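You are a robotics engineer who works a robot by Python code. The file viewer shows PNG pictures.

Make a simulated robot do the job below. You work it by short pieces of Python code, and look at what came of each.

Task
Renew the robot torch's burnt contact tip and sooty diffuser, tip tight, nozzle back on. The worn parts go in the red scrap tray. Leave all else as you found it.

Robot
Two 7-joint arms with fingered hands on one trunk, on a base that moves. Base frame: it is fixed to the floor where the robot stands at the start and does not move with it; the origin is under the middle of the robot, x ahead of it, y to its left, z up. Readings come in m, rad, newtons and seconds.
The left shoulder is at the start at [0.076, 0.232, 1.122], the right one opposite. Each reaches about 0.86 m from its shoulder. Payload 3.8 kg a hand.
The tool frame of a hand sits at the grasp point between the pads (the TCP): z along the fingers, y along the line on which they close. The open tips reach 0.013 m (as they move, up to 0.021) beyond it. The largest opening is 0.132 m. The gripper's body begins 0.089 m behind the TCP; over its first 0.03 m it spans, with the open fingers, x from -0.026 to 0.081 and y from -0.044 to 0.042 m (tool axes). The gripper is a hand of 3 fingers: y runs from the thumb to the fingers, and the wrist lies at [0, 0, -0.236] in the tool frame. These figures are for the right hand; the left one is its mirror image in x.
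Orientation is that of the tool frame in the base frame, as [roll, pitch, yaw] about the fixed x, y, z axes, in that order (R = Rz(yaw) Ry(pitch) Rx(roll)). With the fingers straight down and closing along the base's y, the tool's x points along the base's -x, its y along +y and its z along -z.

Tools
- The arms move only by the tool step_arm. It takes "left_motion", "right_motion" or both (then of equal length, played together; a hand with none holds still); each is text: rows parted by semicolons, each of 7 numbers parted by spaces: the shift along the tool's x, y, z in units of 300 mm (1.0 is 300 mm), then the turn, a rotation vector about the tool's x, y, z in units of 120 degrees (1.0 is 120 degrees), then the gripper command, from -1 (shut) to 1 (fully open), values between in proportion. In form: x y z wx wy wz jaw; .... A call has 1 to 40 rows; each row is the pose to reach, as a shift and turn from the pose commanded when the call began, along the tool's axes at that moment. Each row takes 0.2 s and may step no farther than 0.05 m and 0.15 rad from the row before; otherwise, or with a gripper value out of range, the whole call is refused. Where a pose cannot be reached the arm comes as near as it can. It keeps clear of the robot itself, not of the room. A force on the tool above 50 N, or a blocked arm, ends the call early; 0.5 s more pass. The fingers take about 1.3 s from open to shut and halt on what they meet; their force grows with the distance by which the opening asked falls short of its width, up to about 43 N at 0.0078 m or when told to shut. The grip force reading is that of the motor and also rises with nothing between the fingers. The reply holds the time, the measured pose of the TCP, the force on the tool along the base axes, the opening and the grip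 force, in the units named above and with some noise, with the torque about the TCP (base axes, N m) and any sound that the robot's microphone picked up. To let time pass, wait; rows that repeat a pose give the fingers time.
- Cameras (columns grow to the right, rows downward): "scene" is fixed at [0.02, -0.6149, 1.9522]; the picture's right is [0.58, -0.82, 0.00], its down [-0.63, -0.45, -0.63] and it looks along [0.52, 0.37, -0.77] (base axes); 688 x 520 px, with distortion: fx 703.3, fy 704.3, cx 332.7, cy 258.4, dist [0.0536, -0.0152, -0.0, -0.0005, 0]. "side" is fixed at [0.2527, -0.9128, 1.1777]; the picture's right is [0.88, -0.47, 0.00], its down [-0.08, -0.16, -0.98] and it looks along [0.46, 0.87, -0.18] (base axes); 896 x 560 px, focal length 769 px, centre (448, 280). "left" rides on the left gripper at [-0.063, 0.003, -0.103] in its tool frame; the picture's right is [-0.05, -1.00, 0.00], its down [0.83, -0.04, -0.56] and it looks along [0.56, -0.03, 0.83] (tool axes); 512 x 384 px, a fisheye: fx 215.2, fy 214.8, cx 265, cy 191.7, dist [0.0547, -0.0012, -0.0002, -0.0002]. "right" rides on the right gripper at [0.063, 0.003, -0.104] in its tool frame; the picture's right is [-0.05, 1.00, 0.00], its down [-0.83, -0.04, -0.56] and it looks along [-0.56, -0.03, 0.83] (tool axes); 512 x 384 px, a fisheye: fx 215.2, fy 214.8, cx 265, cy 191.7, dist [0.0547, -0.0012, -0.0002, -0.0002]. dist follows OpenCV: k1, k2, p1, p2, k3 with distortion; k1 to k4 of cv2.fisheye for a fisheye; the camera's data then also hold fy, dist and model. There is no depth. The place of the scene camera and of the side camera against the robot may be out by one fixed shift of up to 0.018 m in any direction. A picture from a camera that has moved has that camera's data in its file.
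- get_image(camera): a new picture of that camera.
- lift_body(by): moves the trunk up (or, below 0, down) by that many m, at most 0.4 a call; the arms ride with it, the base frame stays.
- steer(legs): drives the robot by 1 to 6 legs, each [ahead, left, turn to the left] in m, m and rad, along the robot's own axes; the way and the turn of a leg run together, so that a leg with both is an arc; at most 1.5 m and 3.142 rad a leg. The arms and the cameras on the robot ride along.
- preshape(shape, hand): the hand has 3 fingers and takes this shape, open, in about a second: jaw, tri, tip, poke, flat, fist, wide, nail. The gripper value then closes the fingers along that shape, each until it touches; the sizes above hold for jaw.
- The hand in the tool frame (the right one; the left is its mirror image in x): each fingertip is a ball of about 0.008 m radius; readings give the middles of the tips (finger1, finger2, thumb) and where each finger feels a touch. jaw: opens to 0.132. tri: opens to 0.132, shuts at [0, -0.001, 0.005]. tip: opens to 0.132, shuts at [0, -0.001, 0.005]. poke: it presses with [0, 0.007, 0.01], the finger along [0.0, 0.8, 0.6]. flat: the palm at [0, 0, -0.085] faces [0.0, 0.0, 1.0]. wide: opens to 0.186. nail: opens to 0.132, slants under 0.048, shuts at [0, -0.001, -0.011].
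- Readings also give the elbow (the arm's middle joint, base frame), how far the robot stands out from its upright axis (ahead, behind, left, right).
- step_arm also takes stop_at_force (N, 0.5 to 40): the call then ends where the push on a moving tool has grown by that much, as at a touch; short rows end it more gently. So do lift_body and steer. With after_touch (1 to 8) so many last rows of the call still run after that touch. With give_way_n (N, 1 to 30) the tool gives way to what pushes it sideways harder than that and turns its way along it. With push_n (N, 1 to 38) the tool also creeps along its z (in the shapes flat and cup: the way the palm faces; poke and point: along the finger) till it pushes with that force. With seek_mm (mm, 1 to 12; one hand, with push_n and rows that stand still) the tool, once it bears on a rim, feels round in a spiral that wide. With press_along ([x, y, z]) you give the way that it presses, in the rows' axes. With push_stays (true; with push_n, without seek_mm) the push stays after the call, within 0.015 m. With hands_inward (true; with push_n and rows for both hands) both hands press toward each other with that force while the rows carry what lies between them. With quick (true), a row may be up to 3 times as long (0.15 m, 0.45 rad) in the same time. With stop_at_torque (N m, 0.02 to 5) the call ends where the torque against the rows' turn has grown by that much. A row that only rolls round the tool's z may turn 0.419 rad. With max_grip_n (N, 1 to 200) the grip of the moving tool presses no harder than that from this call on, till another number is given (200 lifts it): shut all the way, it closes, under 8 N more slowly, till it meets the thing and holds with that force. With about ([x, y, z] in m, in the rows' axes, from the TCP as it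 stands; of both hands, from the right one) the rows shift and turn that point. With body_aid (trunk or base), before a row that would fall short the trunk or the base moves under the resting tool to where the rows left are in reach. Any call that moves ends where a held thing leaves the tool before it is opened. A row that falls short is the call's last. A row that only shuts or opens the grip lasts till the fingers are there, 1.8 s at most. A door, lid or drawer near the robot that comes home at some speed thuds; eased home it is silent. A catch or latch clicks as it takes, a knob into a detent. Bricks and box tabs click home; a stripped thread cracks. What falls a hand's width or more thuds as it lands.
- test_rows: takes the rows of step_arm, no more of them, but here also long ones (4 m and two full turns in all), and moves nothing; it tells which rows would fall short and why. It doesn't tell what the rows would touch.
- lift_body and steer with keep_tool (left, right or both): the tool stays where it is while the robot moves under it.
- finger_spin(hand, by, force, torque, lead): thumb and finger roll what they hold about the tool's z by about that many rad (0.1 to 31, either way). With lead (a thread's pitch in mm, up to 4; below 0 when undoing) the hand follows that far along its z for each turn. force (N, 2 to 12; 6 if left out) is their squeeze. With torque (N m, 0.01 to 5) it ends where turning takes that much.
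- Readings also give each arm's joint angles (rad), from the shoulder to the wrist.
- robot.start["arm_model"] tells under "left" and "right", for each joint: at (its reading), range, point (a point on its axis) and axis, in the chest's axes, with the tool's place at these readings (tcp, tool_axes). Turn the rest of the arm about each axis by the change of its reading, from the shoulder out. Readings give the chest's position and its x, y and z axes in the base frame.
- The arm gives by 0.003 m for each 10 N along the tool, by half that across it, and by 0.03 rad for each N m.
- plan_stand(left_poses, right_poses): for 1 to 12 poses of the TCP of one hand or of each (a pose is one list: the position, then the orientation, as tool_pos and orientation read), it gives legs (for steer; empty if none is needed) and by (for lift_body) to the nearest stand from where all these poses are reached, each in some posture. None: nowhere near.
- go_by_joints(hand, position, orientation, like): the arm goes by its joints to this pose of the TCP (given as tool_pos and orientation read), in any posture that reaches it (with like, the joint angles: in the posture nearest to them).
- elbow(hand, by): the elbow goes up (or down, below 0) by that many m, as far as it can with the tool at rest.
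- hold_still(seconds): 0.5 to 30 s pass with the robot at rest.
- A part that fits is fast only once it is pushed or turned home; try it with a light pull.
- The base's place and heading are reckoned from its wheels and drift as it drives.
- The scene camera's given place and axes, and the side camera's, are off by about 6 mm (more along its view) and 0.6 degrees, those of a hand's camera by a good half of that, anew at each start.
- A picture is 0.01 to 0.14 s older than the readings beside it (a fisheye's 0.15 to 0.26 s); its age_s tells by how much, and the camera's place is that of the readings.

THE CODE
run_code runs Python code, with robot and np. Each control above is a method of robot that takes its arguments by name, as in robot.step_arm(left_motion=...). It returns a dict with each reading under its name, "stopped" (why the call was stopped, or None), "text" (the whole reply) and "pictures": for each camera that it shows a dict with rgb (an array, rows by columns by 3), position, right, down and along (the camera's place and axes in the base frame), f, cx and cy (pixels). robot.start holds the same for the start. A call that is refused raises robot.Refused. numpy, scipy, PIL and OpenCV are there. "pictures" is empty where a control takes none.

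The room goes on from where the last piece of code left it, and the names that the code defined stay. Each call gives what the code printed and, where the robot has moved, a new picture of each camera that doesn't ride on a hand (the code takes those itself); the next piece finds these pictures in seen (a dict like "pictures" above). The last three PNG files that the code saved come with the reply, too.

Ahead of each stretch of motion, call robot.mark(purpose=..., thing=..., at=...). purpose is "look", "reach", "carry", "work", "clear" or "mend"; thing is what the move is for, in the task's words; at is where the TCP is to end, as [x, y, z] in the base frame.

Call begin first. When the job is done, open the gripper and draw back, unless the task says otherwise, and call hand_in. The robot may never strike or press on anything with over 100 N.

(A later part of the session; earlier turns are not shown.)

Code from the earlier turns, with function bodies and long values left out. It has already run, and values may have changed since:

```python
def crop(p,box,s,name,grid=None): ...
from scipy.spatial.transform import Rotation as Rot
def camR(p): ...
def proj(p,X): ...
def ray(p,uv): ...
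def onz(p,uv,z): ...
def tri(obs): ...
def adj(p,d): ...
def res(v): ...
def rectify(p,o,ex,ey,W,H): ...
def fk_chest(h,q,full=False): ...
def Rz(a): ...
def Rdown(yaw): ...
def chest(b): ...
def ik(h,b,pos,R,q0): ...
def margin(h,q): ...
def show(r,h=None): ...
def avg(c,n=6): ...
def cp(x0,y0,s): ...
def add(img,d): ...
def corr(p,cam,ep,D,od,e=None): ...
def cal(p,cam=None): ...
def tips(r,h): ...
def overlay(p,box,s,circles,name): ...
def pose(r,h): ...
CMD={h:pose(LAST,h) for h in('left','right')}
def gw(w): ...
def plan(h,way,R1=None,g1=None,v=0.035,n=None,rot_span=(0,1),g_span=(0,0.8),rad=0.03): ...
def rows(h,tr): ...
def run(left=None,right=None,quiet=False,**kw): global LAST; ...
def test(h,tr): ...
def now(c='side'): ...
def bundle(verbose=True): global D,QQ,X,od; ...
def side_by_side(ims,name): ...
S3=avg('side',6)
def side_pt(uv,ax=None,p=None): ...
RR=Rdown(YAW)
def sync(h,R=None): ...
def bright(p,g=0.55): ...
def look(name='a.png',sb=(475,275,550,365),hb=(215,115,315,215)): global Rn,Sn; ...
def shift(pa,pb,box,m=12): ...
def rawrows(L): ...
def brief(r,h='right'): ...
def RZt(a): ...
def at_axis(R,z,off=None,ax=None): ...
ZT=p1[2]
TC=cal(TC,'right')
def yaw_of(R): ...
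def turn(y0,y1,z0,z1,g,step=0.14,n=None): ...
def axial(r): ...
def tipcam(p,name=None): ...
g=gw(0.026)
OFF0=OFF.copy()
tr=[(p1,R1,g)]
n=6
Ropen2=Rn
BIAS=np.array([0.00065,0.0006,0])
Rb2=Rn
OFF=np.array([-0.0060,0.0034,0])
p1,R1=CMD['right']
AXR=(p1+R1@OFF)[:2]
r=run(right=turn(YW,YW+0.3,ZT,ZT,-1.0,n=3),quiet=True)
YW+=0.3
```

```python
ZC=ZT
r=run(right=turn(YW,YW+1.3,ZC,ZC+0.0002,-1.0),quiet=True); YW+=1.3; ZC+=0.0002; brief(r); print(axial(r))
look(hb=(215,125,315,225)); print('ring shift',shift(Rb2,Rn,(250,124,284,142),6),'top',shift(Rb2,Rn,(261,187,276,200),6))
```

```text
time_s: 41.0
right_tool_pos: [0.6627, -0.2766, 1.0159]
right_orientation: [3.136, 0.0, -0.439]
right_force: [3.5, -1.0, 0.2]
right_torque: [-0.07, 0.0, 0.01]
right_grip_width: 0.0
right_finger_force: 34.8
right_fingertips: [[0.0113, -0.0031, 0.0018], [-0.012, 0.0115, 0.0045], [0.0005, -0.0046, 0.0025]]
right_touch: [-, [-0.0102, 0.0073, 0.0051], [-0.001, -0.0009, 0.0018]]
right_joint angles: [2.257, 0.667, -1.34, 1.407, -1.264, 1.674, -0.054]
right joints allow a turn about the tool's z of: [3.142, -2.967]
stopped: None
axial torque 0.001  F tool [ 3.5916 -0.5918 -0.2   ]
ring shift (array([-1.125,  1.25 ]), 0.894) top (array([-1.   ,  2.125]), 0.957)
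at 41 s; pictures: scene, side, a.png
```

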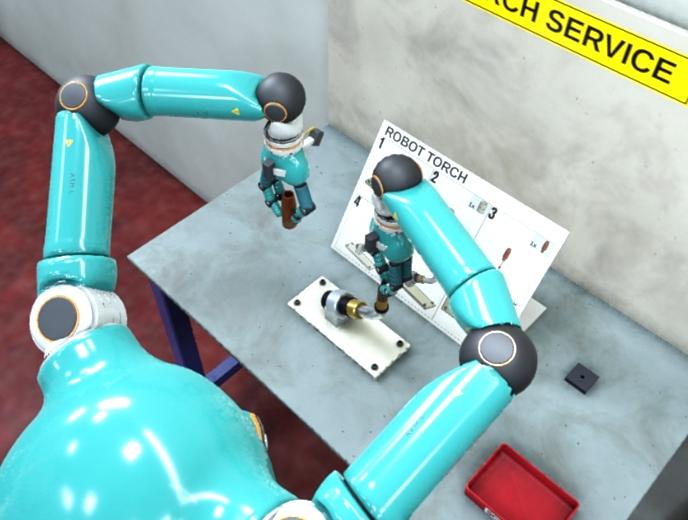

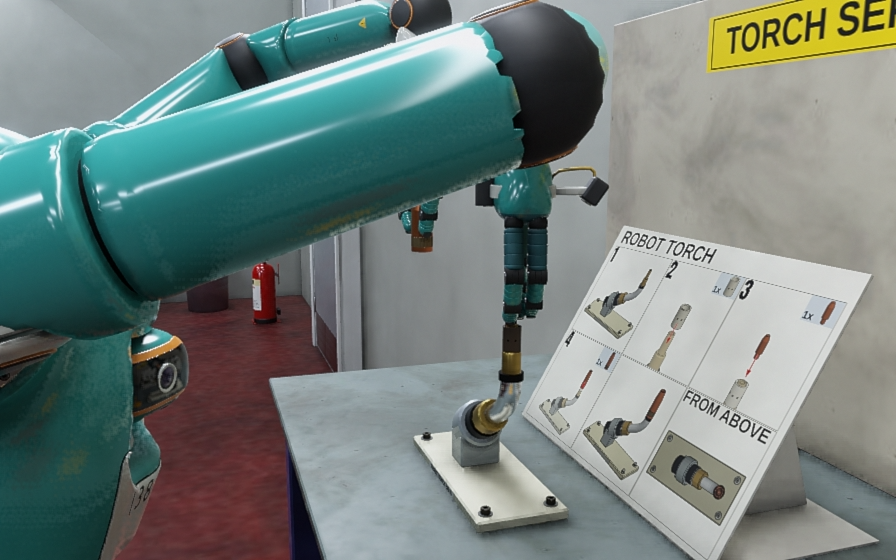

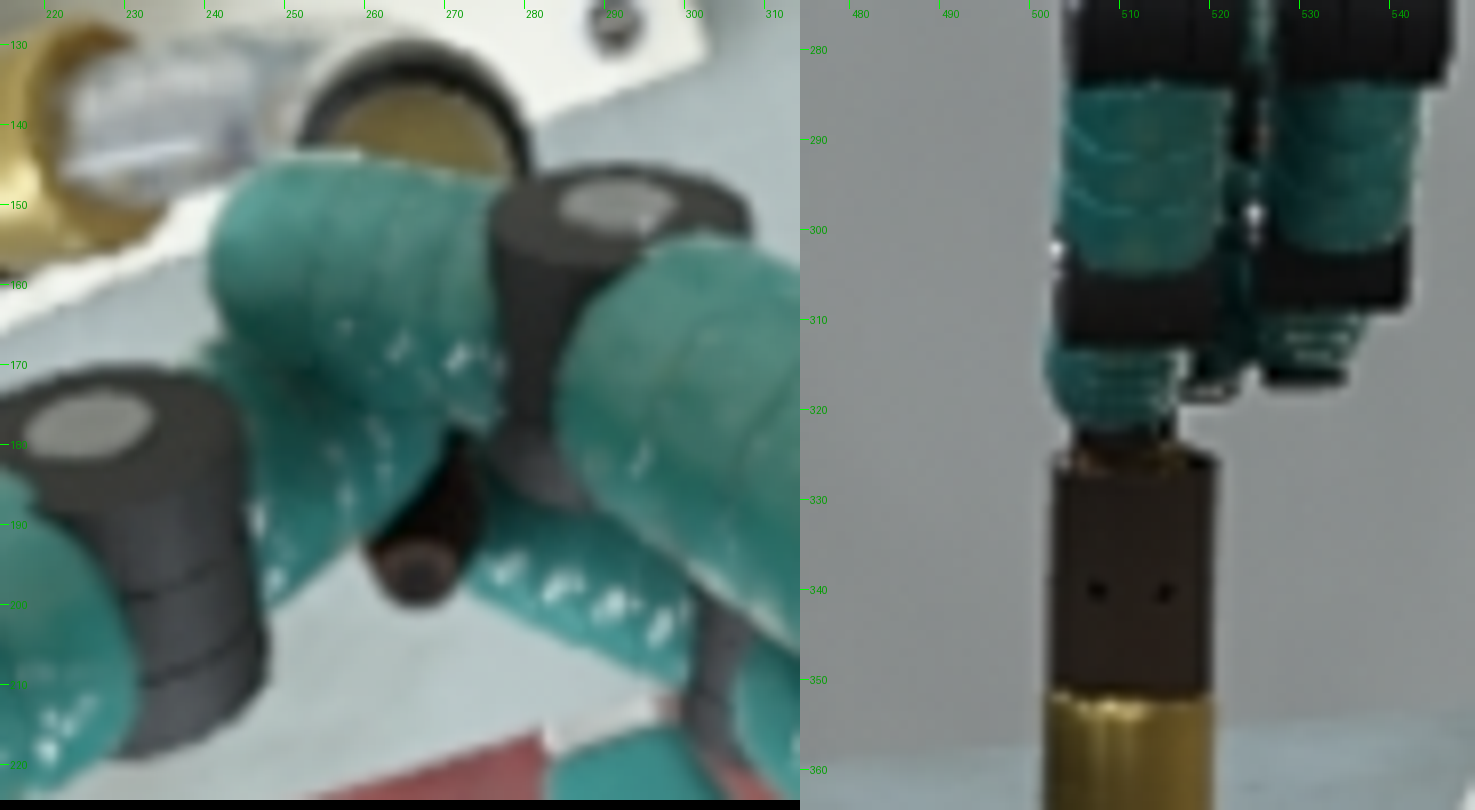

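```python
y1=5.45
r=run(right=turn(YW,y1,ZC,ZC+0.0005,-1.0),quiet=True,max_grip_n=10); YW=y1; ZC+=0.0005; brief(r); print(axial(r))
look(hb=(215,125,315,225)); print('ring shift',shift(Rb2,Rn,(250,124,284,142),6),'top',shift(Rb2,Rn,(261,187,276,200),6))
```

```text
time_s: 45.3
right_tool_pos: [0.6456, -0.2706, 1.017]
right_orientation: [3.139, -0.005, 2.312]
right_force: [-1.4, 2.4, 0.0]
right_torque: [0.01, -0.01, -0.05]
right_grip_width: 0.0
right_finger_force: 10.2
right_fingertips: [[0.0123, 0.0001, 0.0028], [-0.012, 0.0115, 0.0045], [-0.0003, -0.0052, 0.0025]]
right_touch: [-, [-0.01, 0.0081, 0.0047], [-0.0015, -0.001, 0.0025]]
right_joint angles: [2.136, 0.644, -1.143, 1.471, -1.379, 1.789, -2.721]
right joints allow a turn about the tool's z of: [6.283, -0.175]
stopped: None
axial torque -0.063  F tool [2.7177 0.5779 0.    ]
ring shift (array([-1.625,  0.25 ]), 0.881) top (array([-1.5  ,  0.375]), 0.94)
at 45 s; pictures: scene, side, a.png
```

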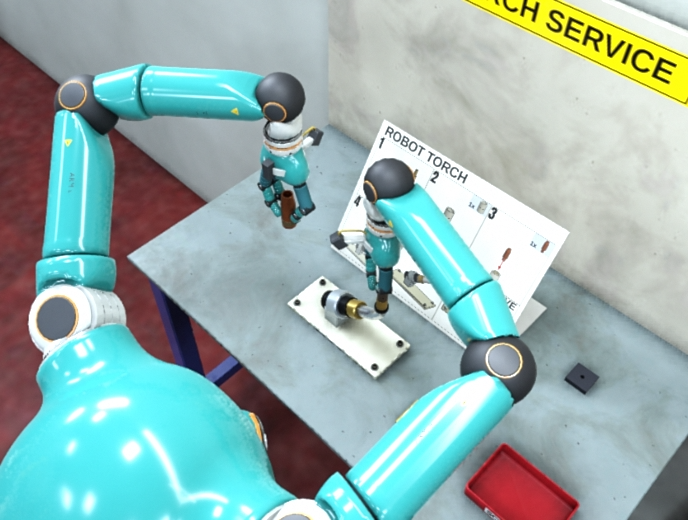

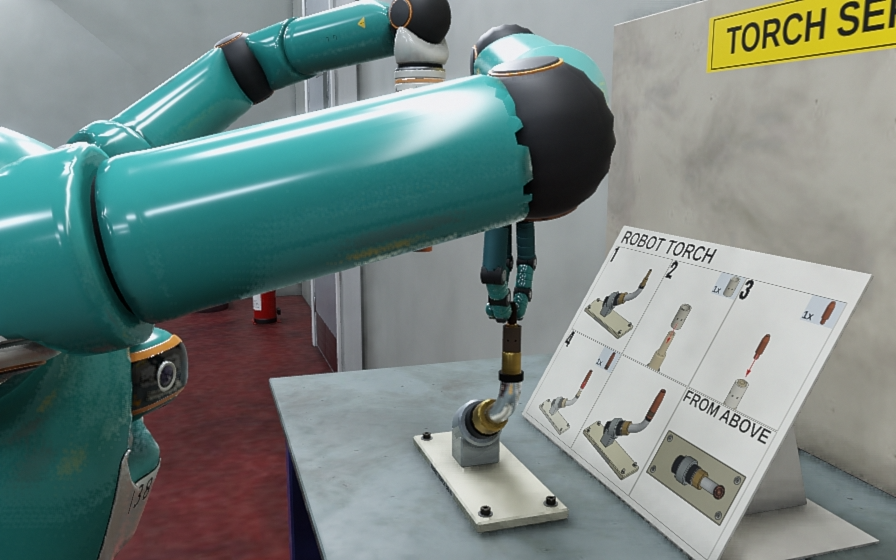

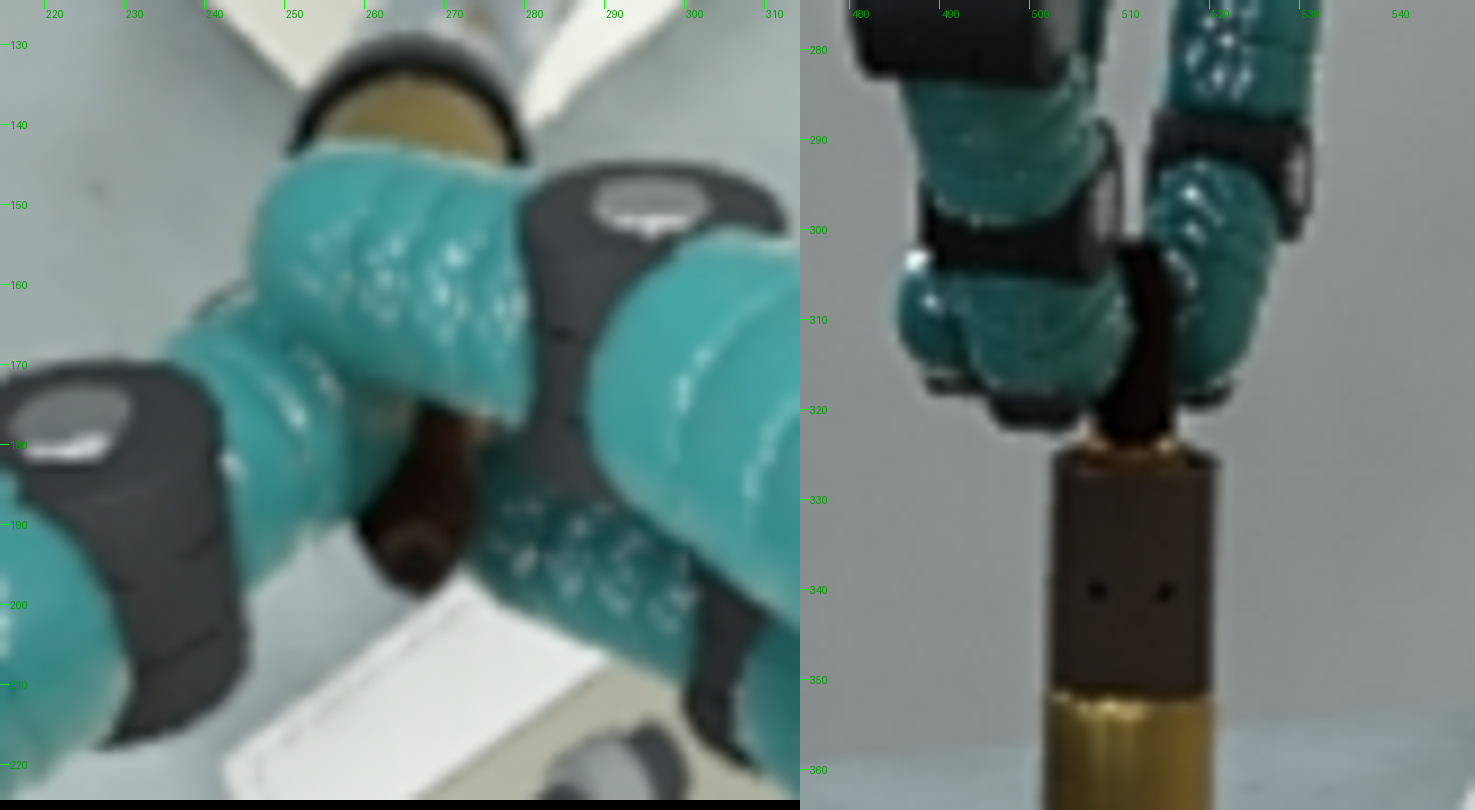

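```python
def eased(y0,y1,z0,z1,g,step):
    n=int(np.ceil(abs(y1-y0)/step))+1; w=np.ones(n); w[0]=w[-1]=0.5; u=np.cumsum(w)/w.sum()
    return [(at_axis(Rdown(y0+(y1-y0)*t),z0+(z1-z0)*t),Rdown(y0+(y1-y0)*t),g) for t in u]
def rows(h,tr):
    p0,R0=CMD[h]; L=[]; prev=np.zeros(3)
    for p,R,g in tr:
        rv=Rot.from_matrix(R0.T@R).as_rotvec(); a=np.linalg.norm(rv)
        ax=rv/a if a>1e-6 else (prev/np.linalg.norm(prev) if np.linalg.norm(prev)>1e-6 else np.array([0,0,1.]))
        rv=min([ax*(a+2*np.pi*k) for k in(-1,0,1)],key=lambda v:np.linalg.norm(v-prev)); prev=rv
        L.append(' '.join(f'{x:.5f}' for x in np.r_[R0.T@(p-p0)/0.3,rv/np.radians(120),g]))
    return '; '.join(L)
GO=gw(0.022); Y0=-0.2
tr=[(CMD['right'][0],CMD['right'][1],GO)]+eased(YW,Y0,ZC,ZC,GO,0.42)
print(rows('right',tr)[-200:]); test('right',tr)
r=run(right=tr,quiet=True,quick=True); YW=Y0; brief(r)
look(hb=(215,125,315,225)); print('ring shift',shift(Ropen2,Rn,(250,124,284,160),6),'top',shift(Ropen2,Rn,(261,186,276,199),6), 'side top',shift(S3,Sn,(505,298,518,308),4))
```

```text
595 -0.66667; -0.02419 -0.01127 -0.00000 -0.00000 -0.00000 2.40864 -0.66667; -0.01498 -0.01110 -0.00000 0.00000 -0.00000 2.60133 -0.66667; -0.01058 -0.00964 -0.00000 -0.00000 -0.00000 2.69768 -0.66667
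every row is in reach
right fingertips at the last pose, as now bent (base frame): [[0.635, -0.275, 1.013], [0.661, -0.268, 1.011], [0.646, -0.284, 1.013]]
time_s: 49.8
right_tool_pos: [0.6477, -0.2778, 1.0162]
right_orientation: [-3.138, 0.002, 2.936]
right_force: [-0.5, -0.7, -0.3]
right_torque: [0.01, -0.02, 0.0]
right_grip_width: 0.0228
right_finger_force: 0.2
right_fingertips: [[0.0124, 0.0188, 0.0053], [-0.0124, 0.0192, 0.0046], [0.0004, -0.0201, 0.0038]]
right_joint angles: [2.419, 0.707, -1.632, 1.482, -1.068, 1.471, 2.815]
right joints allow a turn about the tool's z of: [0.698, -5.934]
stopped: None
ring shift (array([ 1.125, -1.875]), 0.822) top (array([ 1.75 , -1.875]), 0.948) side top (array([ 4. , -2.5]), 0.606)
at 50 s; pictures: scene, side, a.png
```

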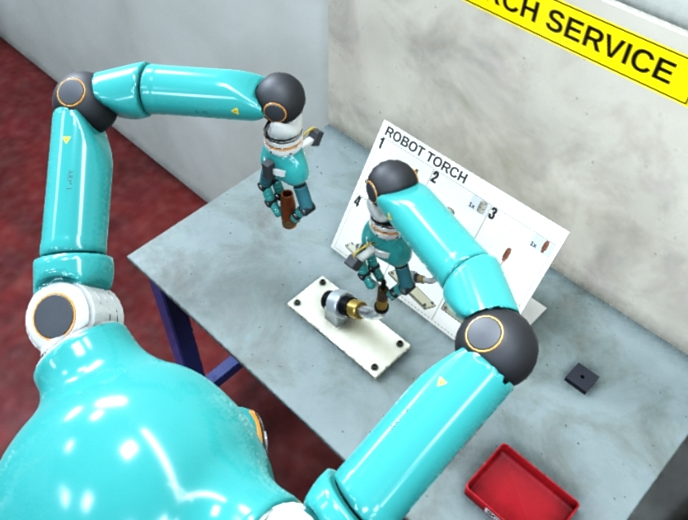

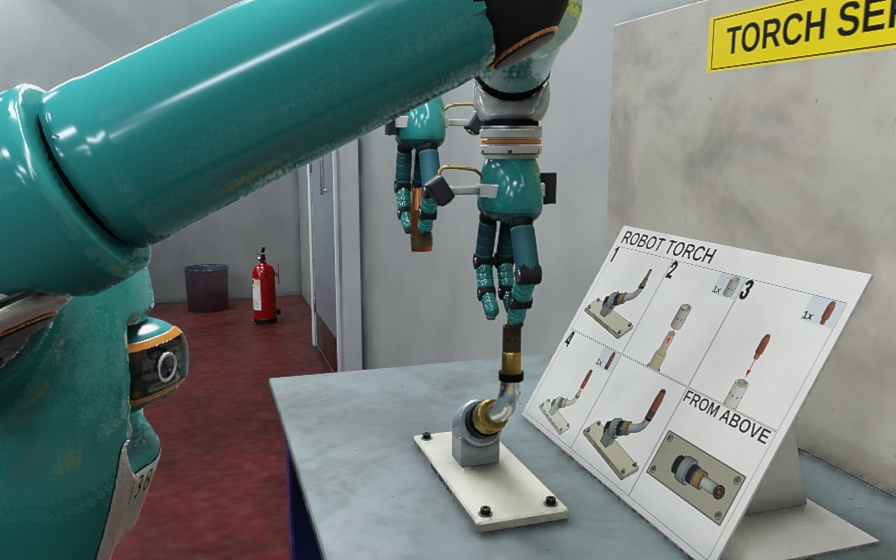

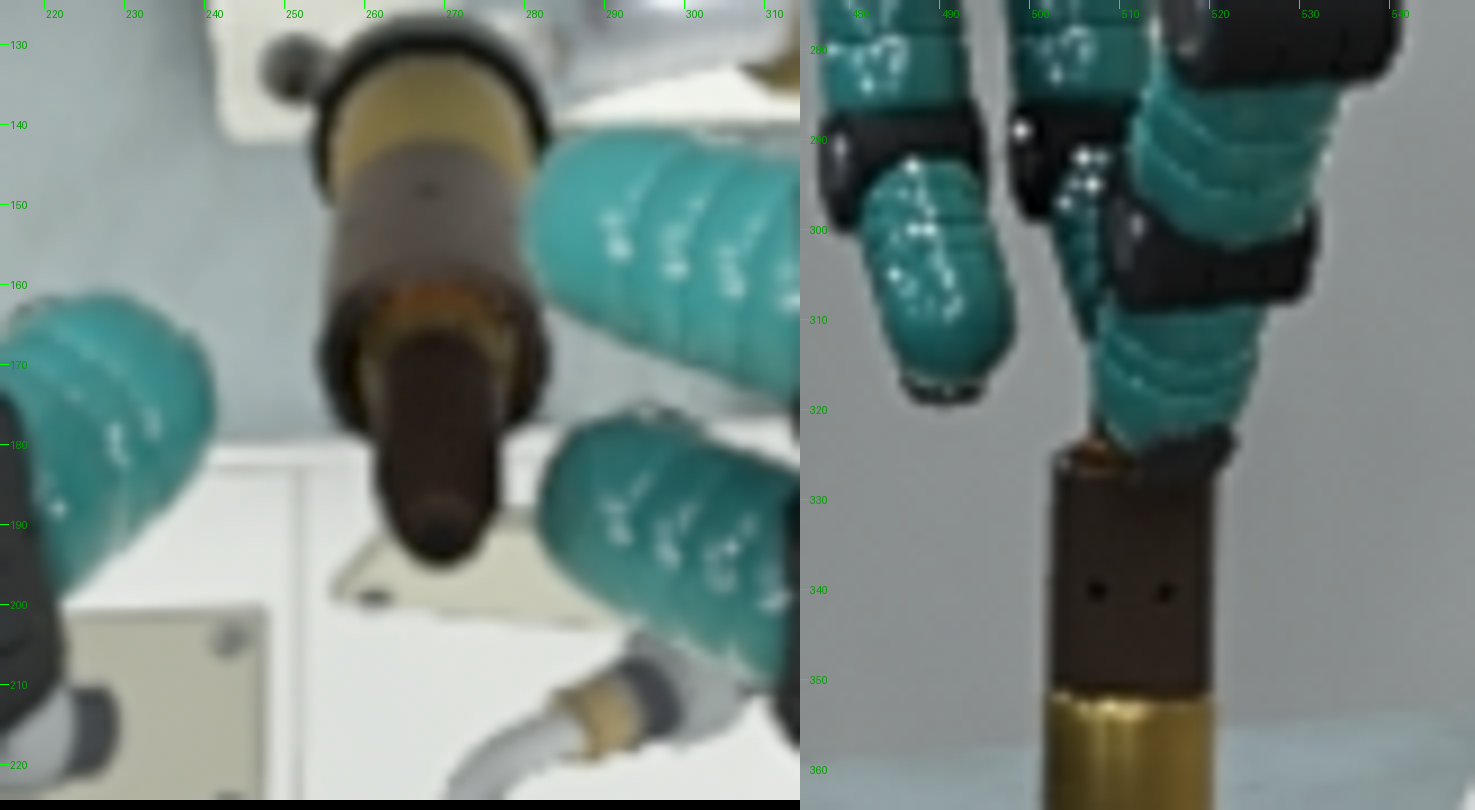

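```python
ET=np.array([[-0.2,1.6,0.95],[1.1,0.4,0.0],[2.7,0.7,-1.0],[5.45,1.2,-1.3]])
def eoff(y): return np.array([np.interp(y,ET[:,0],ET[:,1]),np.interp(y,ET[:,0],ET[:,2]),0])*1e-3
WANT=np.array([-0.0057,0.0032,0])
def P_(y,z,g,want=None): 
    R=Rdown(y); return (at_axis(R,z,(WANT if want is None else want)-eoff(y)),R,g)
def eased(y0,y1,z0,z1,g,step,pull=0):
    n=int(np.ceil(abs(y1-y0)/step))+1; w=np.ones(n); w[0]=w[-1]=0.5; u=np.cumsum(w)/w.sum()
    return [P_(y0+(y1-y0)*t,z0+(z1-z0)*t+pull*np.clip((t-0.85)/0.15,0,1),g) for t in u]
PITCH=0.001; Y1=5.4; TURNED=4.35
def unscrew(back=True):
    global YW,ZC,TURNED
    if back:
        tr=[(CMD['right'][0],CMD['right'][1],GO)]+eased(YW,Y0,ZC,ZC,GO,0.42); run(right=tr,quiet=True,quick=True)
    dz=PITCH*(Y1-Y0)/2/np.pi
    tr=[P_(Y0,ZC,GO),P_(Y0,ZC,-1.0)]+eased(Y0,Y1,ZC,ZC+dz,-1.0,0.33,pull=0.0015)
    r=run(right=tr,quiet=True,quick=True,max_grip_n=10); YW=Y1; ZC+=dz; TURNED+=Y1-Y0
    brief(r); print(axial(r),'turned',TURNED); return r
r=unscrew(False)
look(hb=(215,125,315,225)); print('ring shift',shift(Rb2,Rn,(250,124,284,142),6),'top',shift(Rb2,Rn,(261,187,276,200),6))
```

```text
time_s: 55.1
right_tool_pos: [0.6476, -0.2718, 1.0179]
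right_orientation: [3.138, -0.003, 2.261]
right_force: [2.0, 1.2, -3.1]
right_torque: [0.02, -0.02, 0.0]
right_grip_width: 0.0003
right_finger_force: 10.7
right_fingertips: [[0.0116, 0.0008, 0.0041], [-0.012, 0.0135, 0.0054], [0.0002, -0.006, 0.0027]]
right_touch: [-, [-0.0086, 0.0083, 0.0044], [-0.0006, -0.0013, 0.0027]]
right_joint angles: [2.126, 0.644, -1.127, 1.475, -1.389, 1.801, -2.667]
right joints allow a turn about the tool's z of: [6.283, -0.349]
stopped: None
axial torque -0.013  F tool [-0.3421  2.3072  3.1   ] turned 9.95
ring shift (array([ 0.   , -1.375]), 0.886) top (array([ 0.75 , -0.875]), 0.943)
at 55 s; pictures: scene, side, a.png
```

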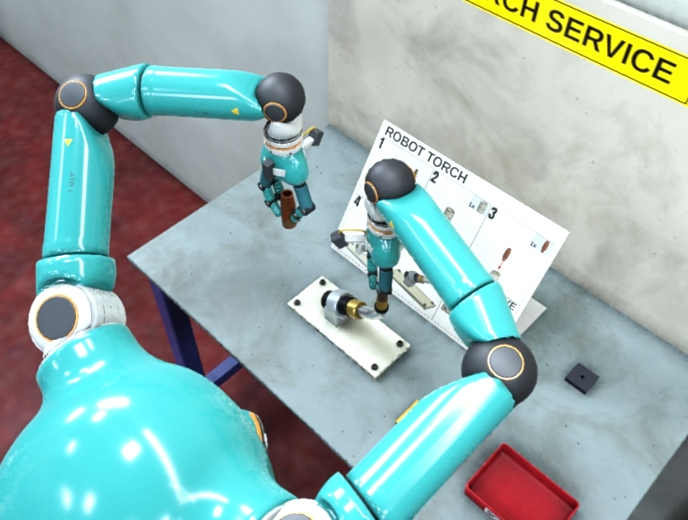

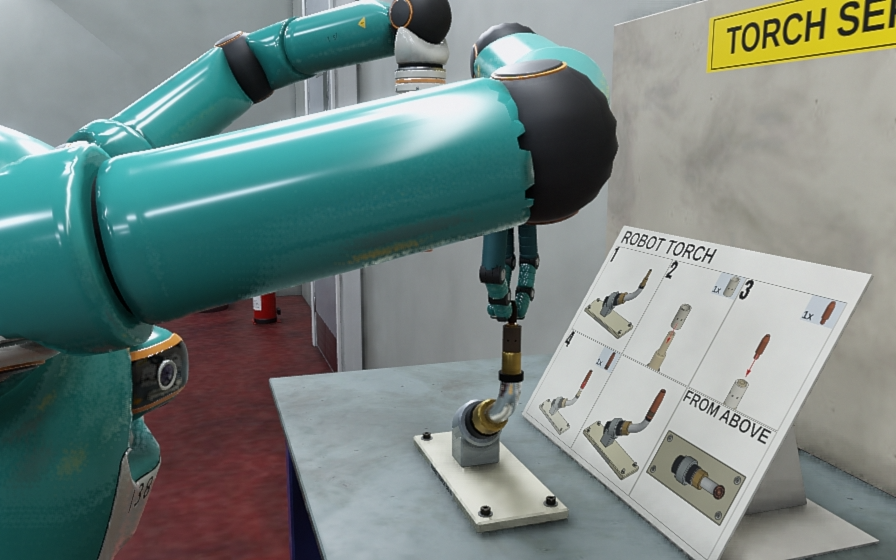

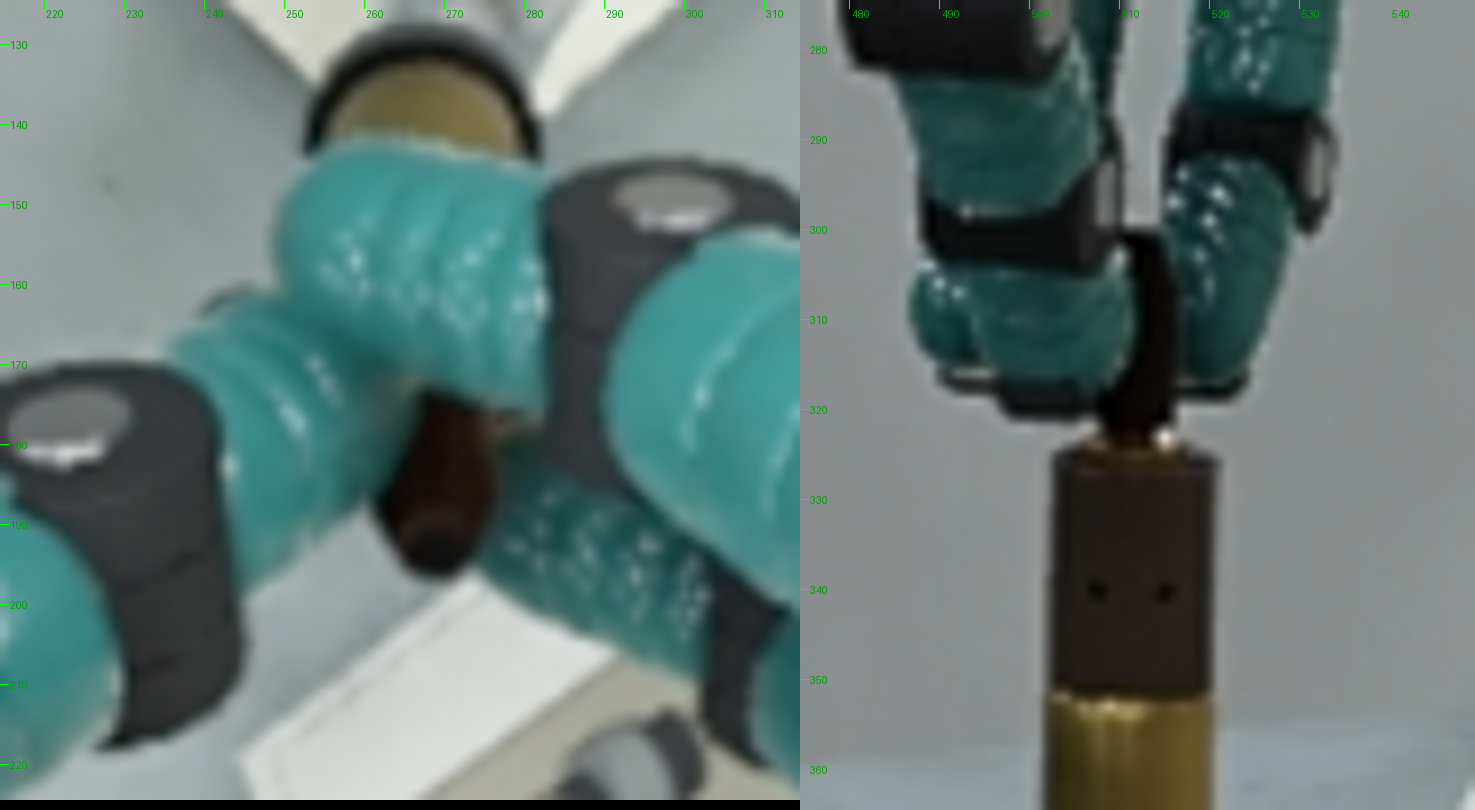

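```python
def top_v(p,u=513,v0=290,v1=306):
    g=p['rgb'][v0:v1,u].astype(float).mean(1); hi=np.median(g[:3]); lo=g[-2:].mean(); m=(hi+lo)/2
    i=np.where(g<m)[0][0]; return v0+i-1+(g[i-1]-m)/(g[i-1]-g[i])
print(top_v(S3),top_v(Sn))
r=unscrew()
look(hb=(215,125,315,225)); print(top_v(Sn),'top',shift(Rb2,Rn,(261,187,276,200),6))
```

```text
302.37958115183244 299.9852941176471
time_s: 64.9
right_tool_pos: [0.6462, -0.2728, 1.0168]
right_orientation: [3.14, 0.0, 2.261]
right_force: [0.7, 0.6, -3.0]
right_torque: [-0.02, 0.04, 0.0]
right_grip_width: 0.0007
right_finger_force: 9.3
right_fingertips: [[0.0123, 0.0031, 0.0035], [-0.0122, 0.0135, 0.005], [0.0007, -0.0059, 0.0033]]
right_touch: [-, [-0.0076, 0.0092, 0.0047], [-0.0018, 0.0003, 0.0034]]
right_joint angles: [2.094, 0.634, -1.117, 1.475, -1.408, 1.803, -2.669]
right joints allow a turn about the tool's z of: [6.283, -0.349]
stopped: None
axial torque -0.006  F tool [0.0194 0.9218 3.    ] turned 15.55
299.03061224489795 top (array([ 1.625, -0.125]), 0.906)
at 65 s; pictures: scene, side, a.png
```

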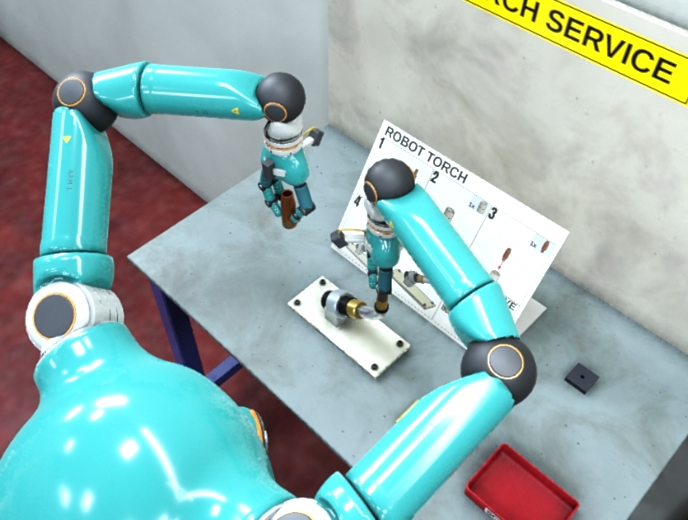

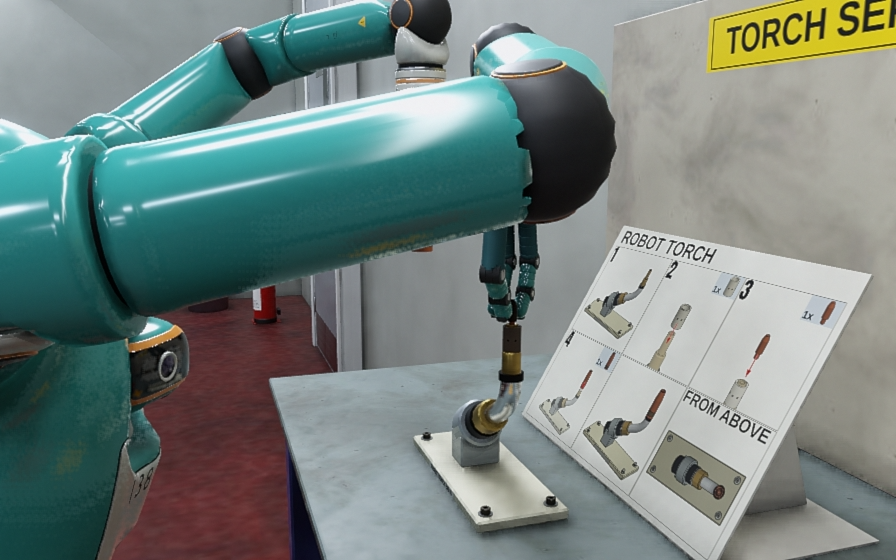

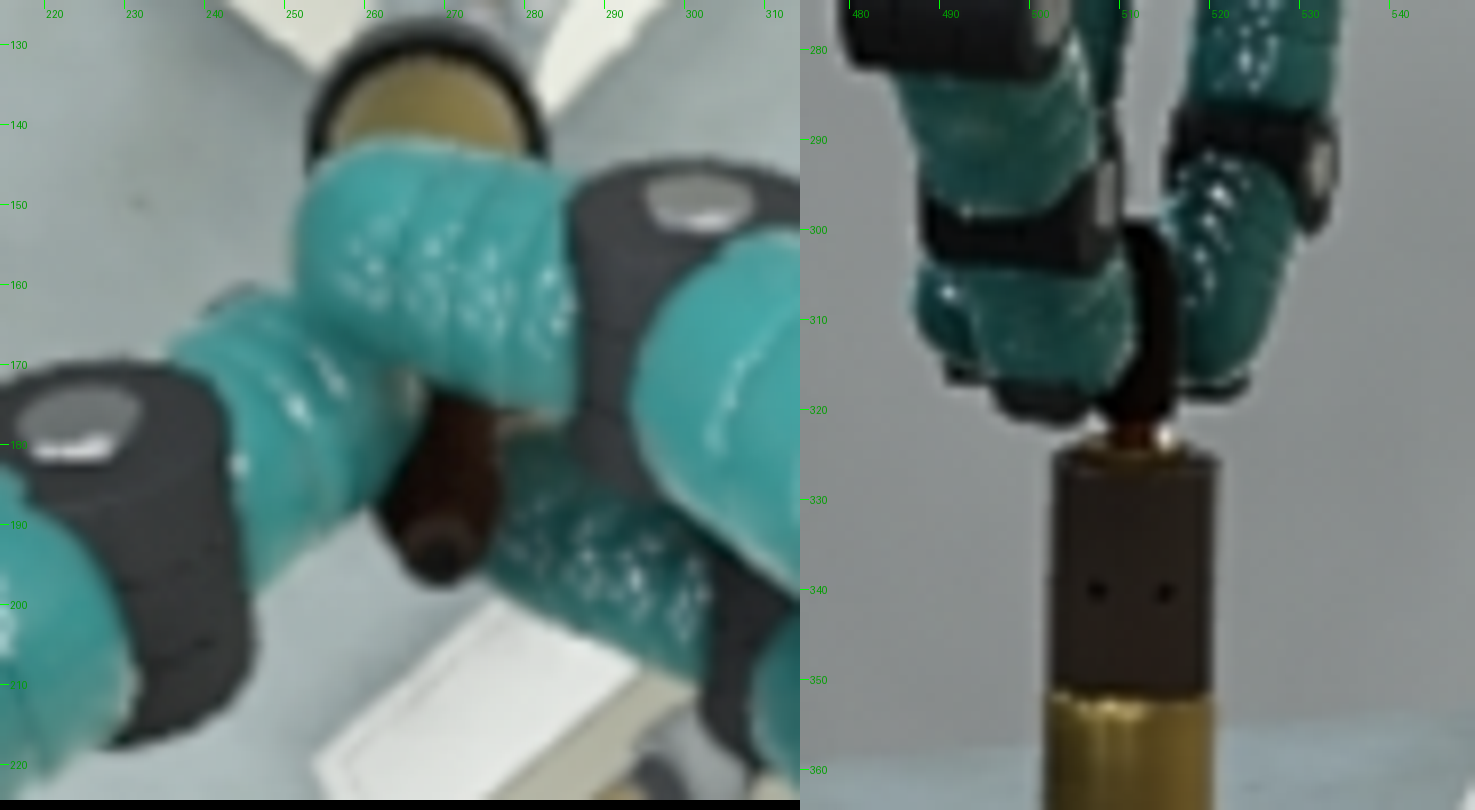

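```python
PITCH=0.0012
r=unscrew()
look(hb=(215,125,315,225)); print(top_v(Sn),'top',shift(Rb2,Rn,(261,187,276,200),6)); print(r['chest position'],CMD['right'][0])
```

```text
time_s: 75.4
right_tool_pos: [0.6453, -0.2723, 1.0204]
right_orientation: [3.142, -0.001, 2.263]
right_force: [3.0, 1.2, 0.3]
right_torque: [0.0, -0.03, -0.02]
right_grip_width: 0.0
right_finger_force: 9.4
right_fingertips: [[0.0119, 0.0032, 0.0049], [-0.0118, 0.0138, 0.0057], [0.0004, -0.0047, 0.0026]]
right_touch: [-, [-0.0082, 0.0096, 0.006], [-0.0011, -0.0007, 0.0028]]
right_joint angles: [2.142, 0.653, -1.18, 1.473, -1.361, 1.763, -2.681]
right joints allow a turn about the tool's z of: [6.283, -0.349]
stopped: None
axial torque -0.035  F tool [-0.9768  3.0799 -0.3   ] turned 21.150000000000002
297.89722222222224 top (array([ 2.25, -1.  ]), 0.919)
[0.1936, -0.2059, 1.104] [ 0.6467 -0.2739  1.0201]
at 75 s; pictures: scene, side, a.png
```

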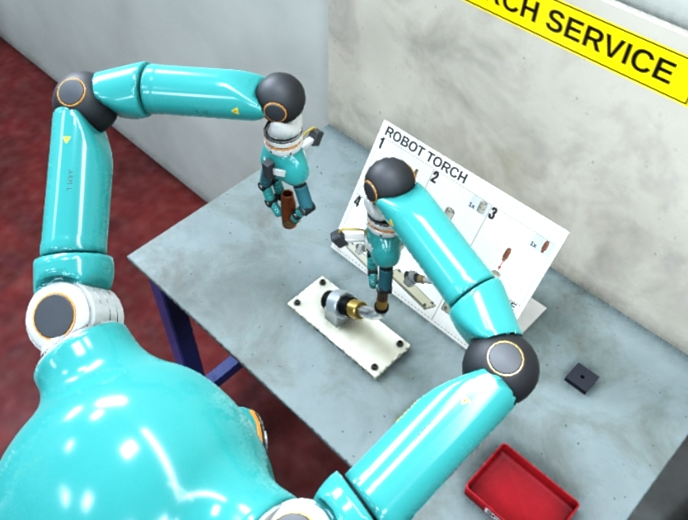

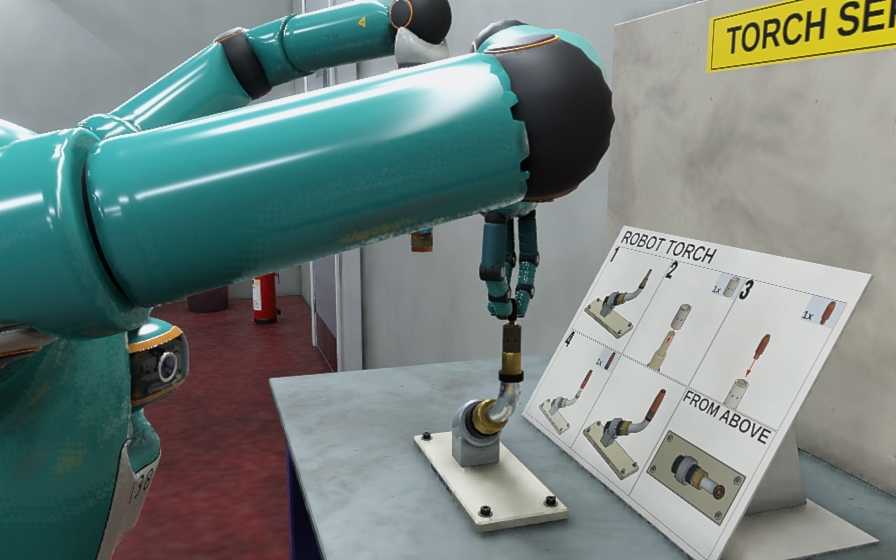

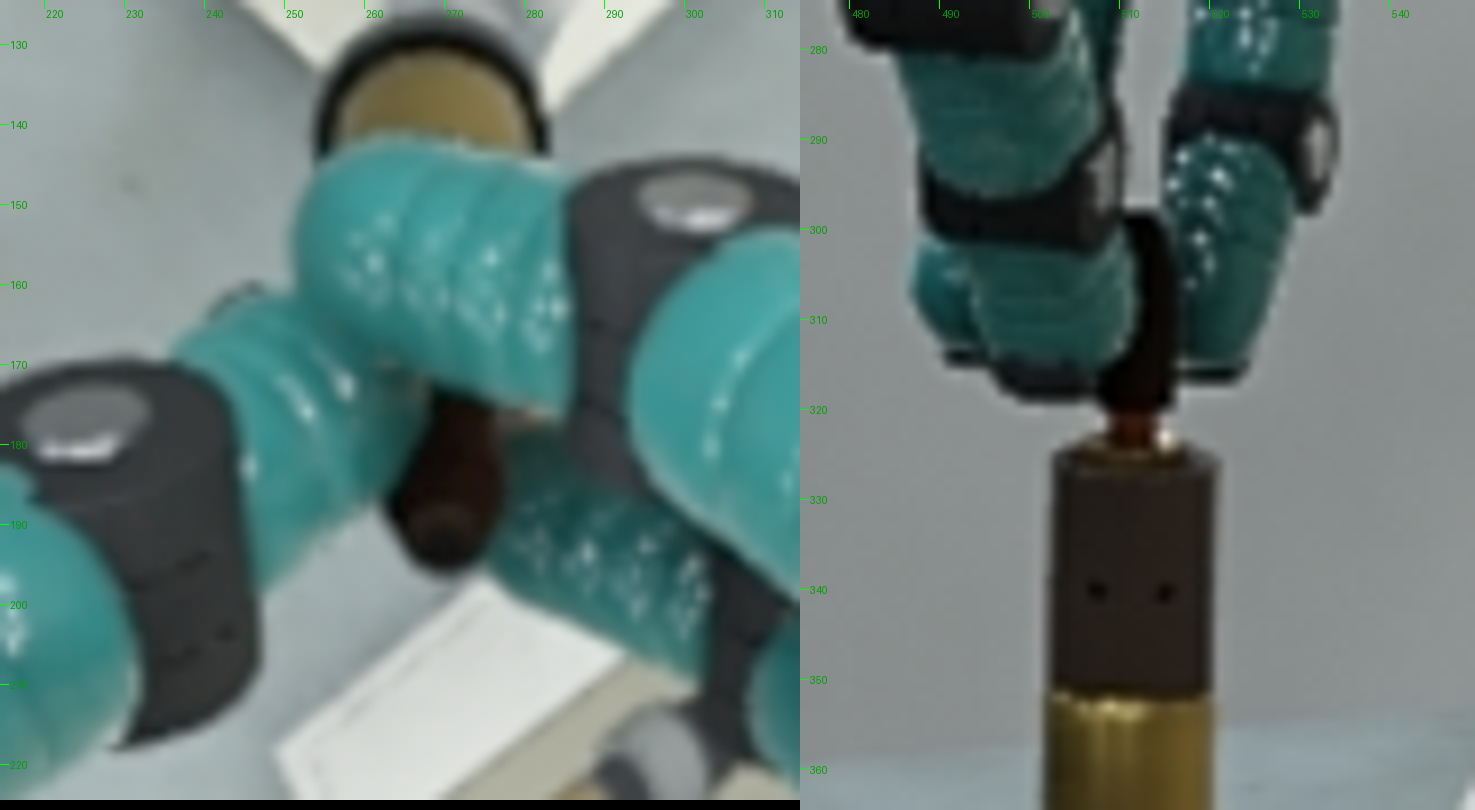

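```python
p1,R1=CMD['right']; Sprev=Sn
p2=p1+R1@np.array([-0.0002,0.0011,-0.002])
r=run(right=[((p1+p2)/2,R1,-1.0),(p2,R1,-1.0)],quiet=True); brief(r); print(axial(r))
look(hb=(215,125,315,225)); print(top_v(Sn),'top',shift(Rb2,Rn,(261,187,276,200),6))
```

```text
time_s: 75.9
right_tool_pos: [0.6455, -0.2722, 1.0208]
right_orientation: [-3.141, -0.001, 2.262]
right_force: [2.2, 1.2, -2.8]
right_torque: [0.0, 0.05, 0.0]
right_grip_width: 0.0
right_finger_force: 9.4
right_fingertips: [[0.0121, 0.002, 0.0042], [-0.0122, 0.0125, 0.0059], [-0.0001, -0.0064, 0.0039]]
right_touch: [-, [-0.0081, 0.0088, 0.0058], [-0.0008, -0.0003, 0.0032]]
right_joint angles: [2.142, 0.649, -1.182, 1.468, -1.36, 1.766, -2.681]
right joints allow a turn about the tool's z of: [6.283, -0.349]
stopped: None
axial torque -0.013  F tool [-0.469   2.4617  2.8   ]
297.8443060498221 top (array([ 1.625, -1.75 ]), 0.93)
at 76 s; pictures: scene, side, a.png
```

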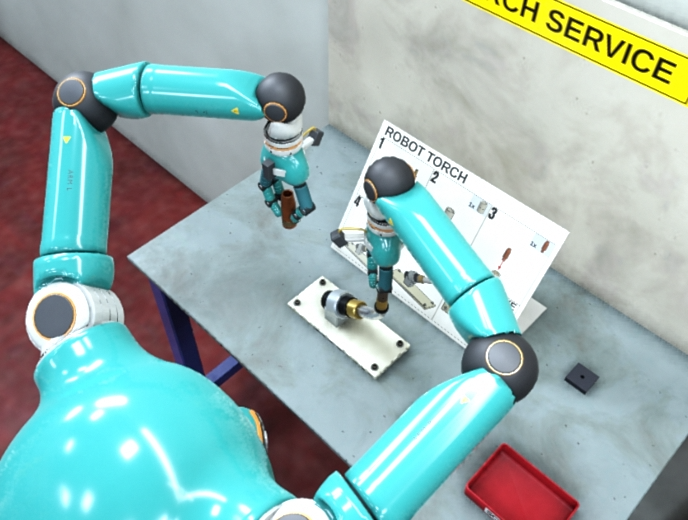

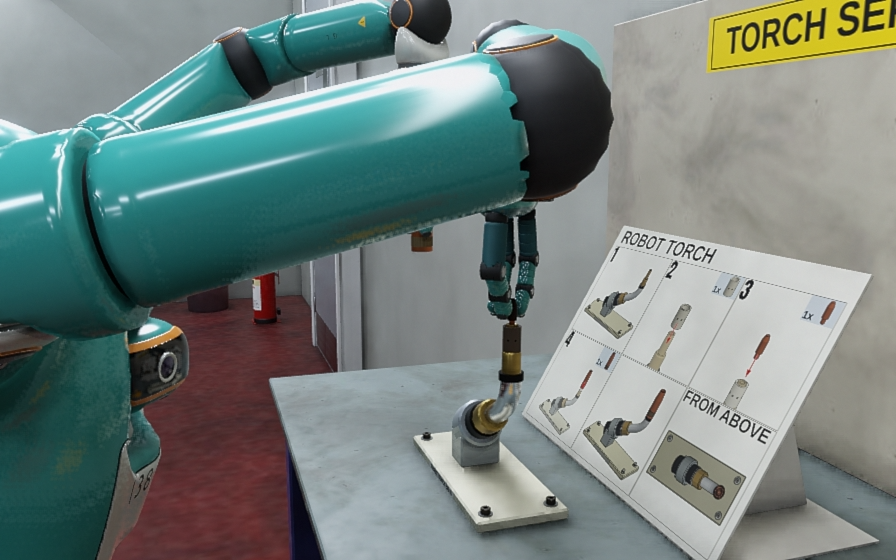

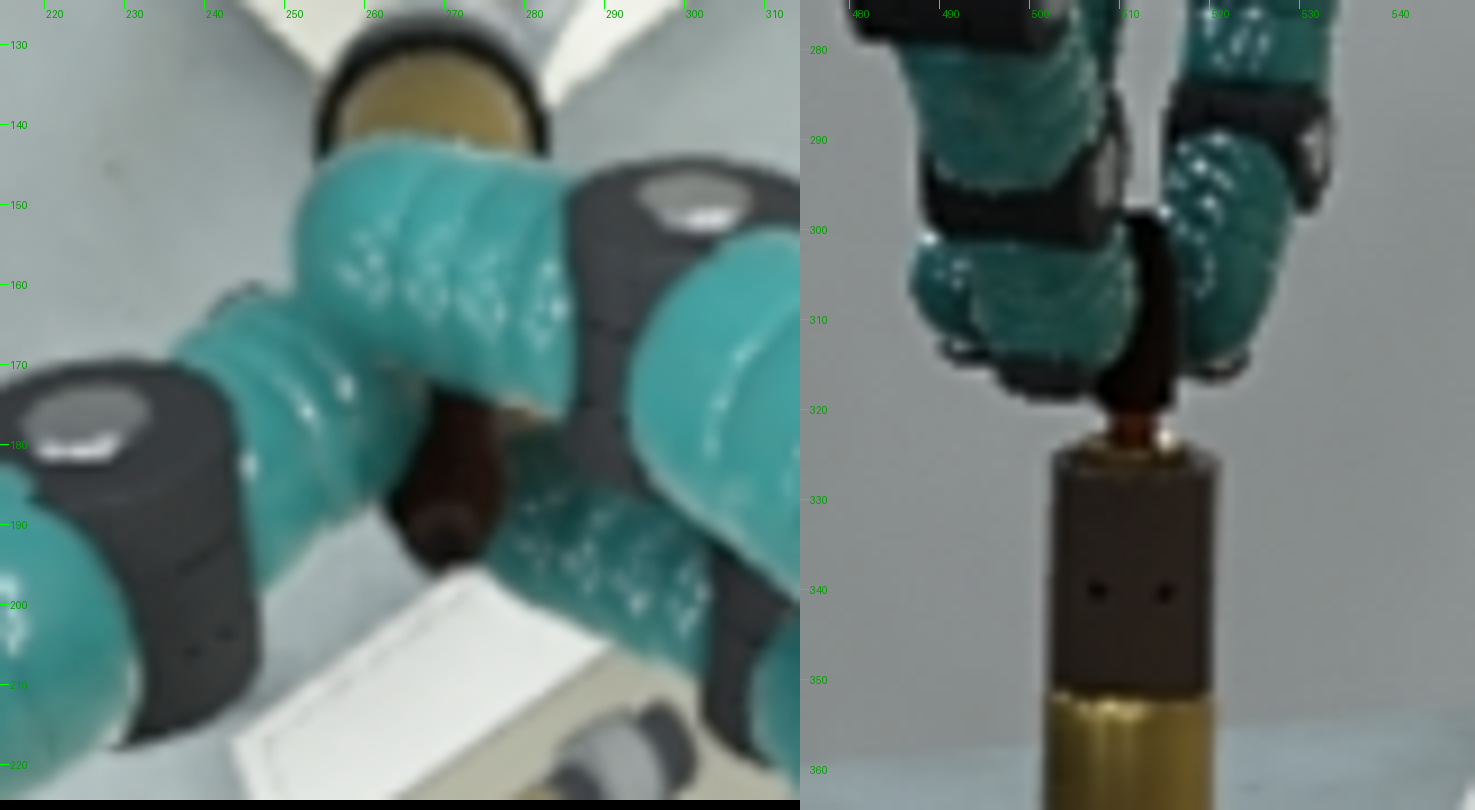

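```python
PITCH=0.00125; ZC=1.019; WANT=np.array([-0.0057,0.0029,0]); ET[3]=[5.45,1.2,-0.7]
def unscrew(back=True,pull=0.0025):
    global YW,ZC,TURNED
    if back:
        tr=[(CMD['right'][0],CMD['right'][1],GO)]+eased(YW,Y0,CMD['right'][0][2],ZC,GO,0.42); run(right=tr,quiet=True,quick=True)
    dz=PITCH*(Y1-Y0)/2/np.pi
    tr=[P_(Y0,ZC,-1.0)]+eased(Y0,Y1,ZC,ZC+dz,-1.0,0.33,pull=pull)
    r=run(right=tr,quiet=True,quick=True,max_grip_n=10); YW=Y1; ZC+=dz; TURNED+=Y1-Y0
    brief(r); print(axial(r),'turned',TURNED); return r
r=unscrew()
look(hb=(215,125,315,225)); print(top_v(Sn),'top',shift(Rb2,Rn,(261,187,276,200),6)); print(r['chest position'],CMD['right'][0])
```

```text
time_s: 85.9
right_tool_pos: [0.6462, -0.2749, 1.0235]
right_orientation: [-3.141, -0.002, 2.262]
right_force: [-0.2, -0.2, 0.1]
right_torque: [0.02, 0.0, 0.01]
right_grip_width: 0.0001
right_finger_force: 3.8
right_fingertips: [[0.0122, 0.002, 0.0039], [-0.0119, 0.012, 0.0044], [0.0001, -0.0065, 0.0029]]
right_touch: [-, [-0.0084, 0.0088, 0.005], [-0.001, -0.0005, 0.0041]]
right_joint angles: [2.124, 0.641, -1.152, 1.459, -1.377, 1.787, -2.681]
right joints allow a turn about the tool's z of: [6.283, -0.349]
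stopped: None
axial torque 0.012  F tool [-0.0276 -0.2815 -0.1   ] turned 26.750000000000004
294.7442528735632 top (array([0.25, 0.5 ]), 0.952)
[0.1927, -0.2065, 1.1046] [ 0.6474 -0.2734  1.0226]
at 86 s; pictures: scene, side, a.png
```

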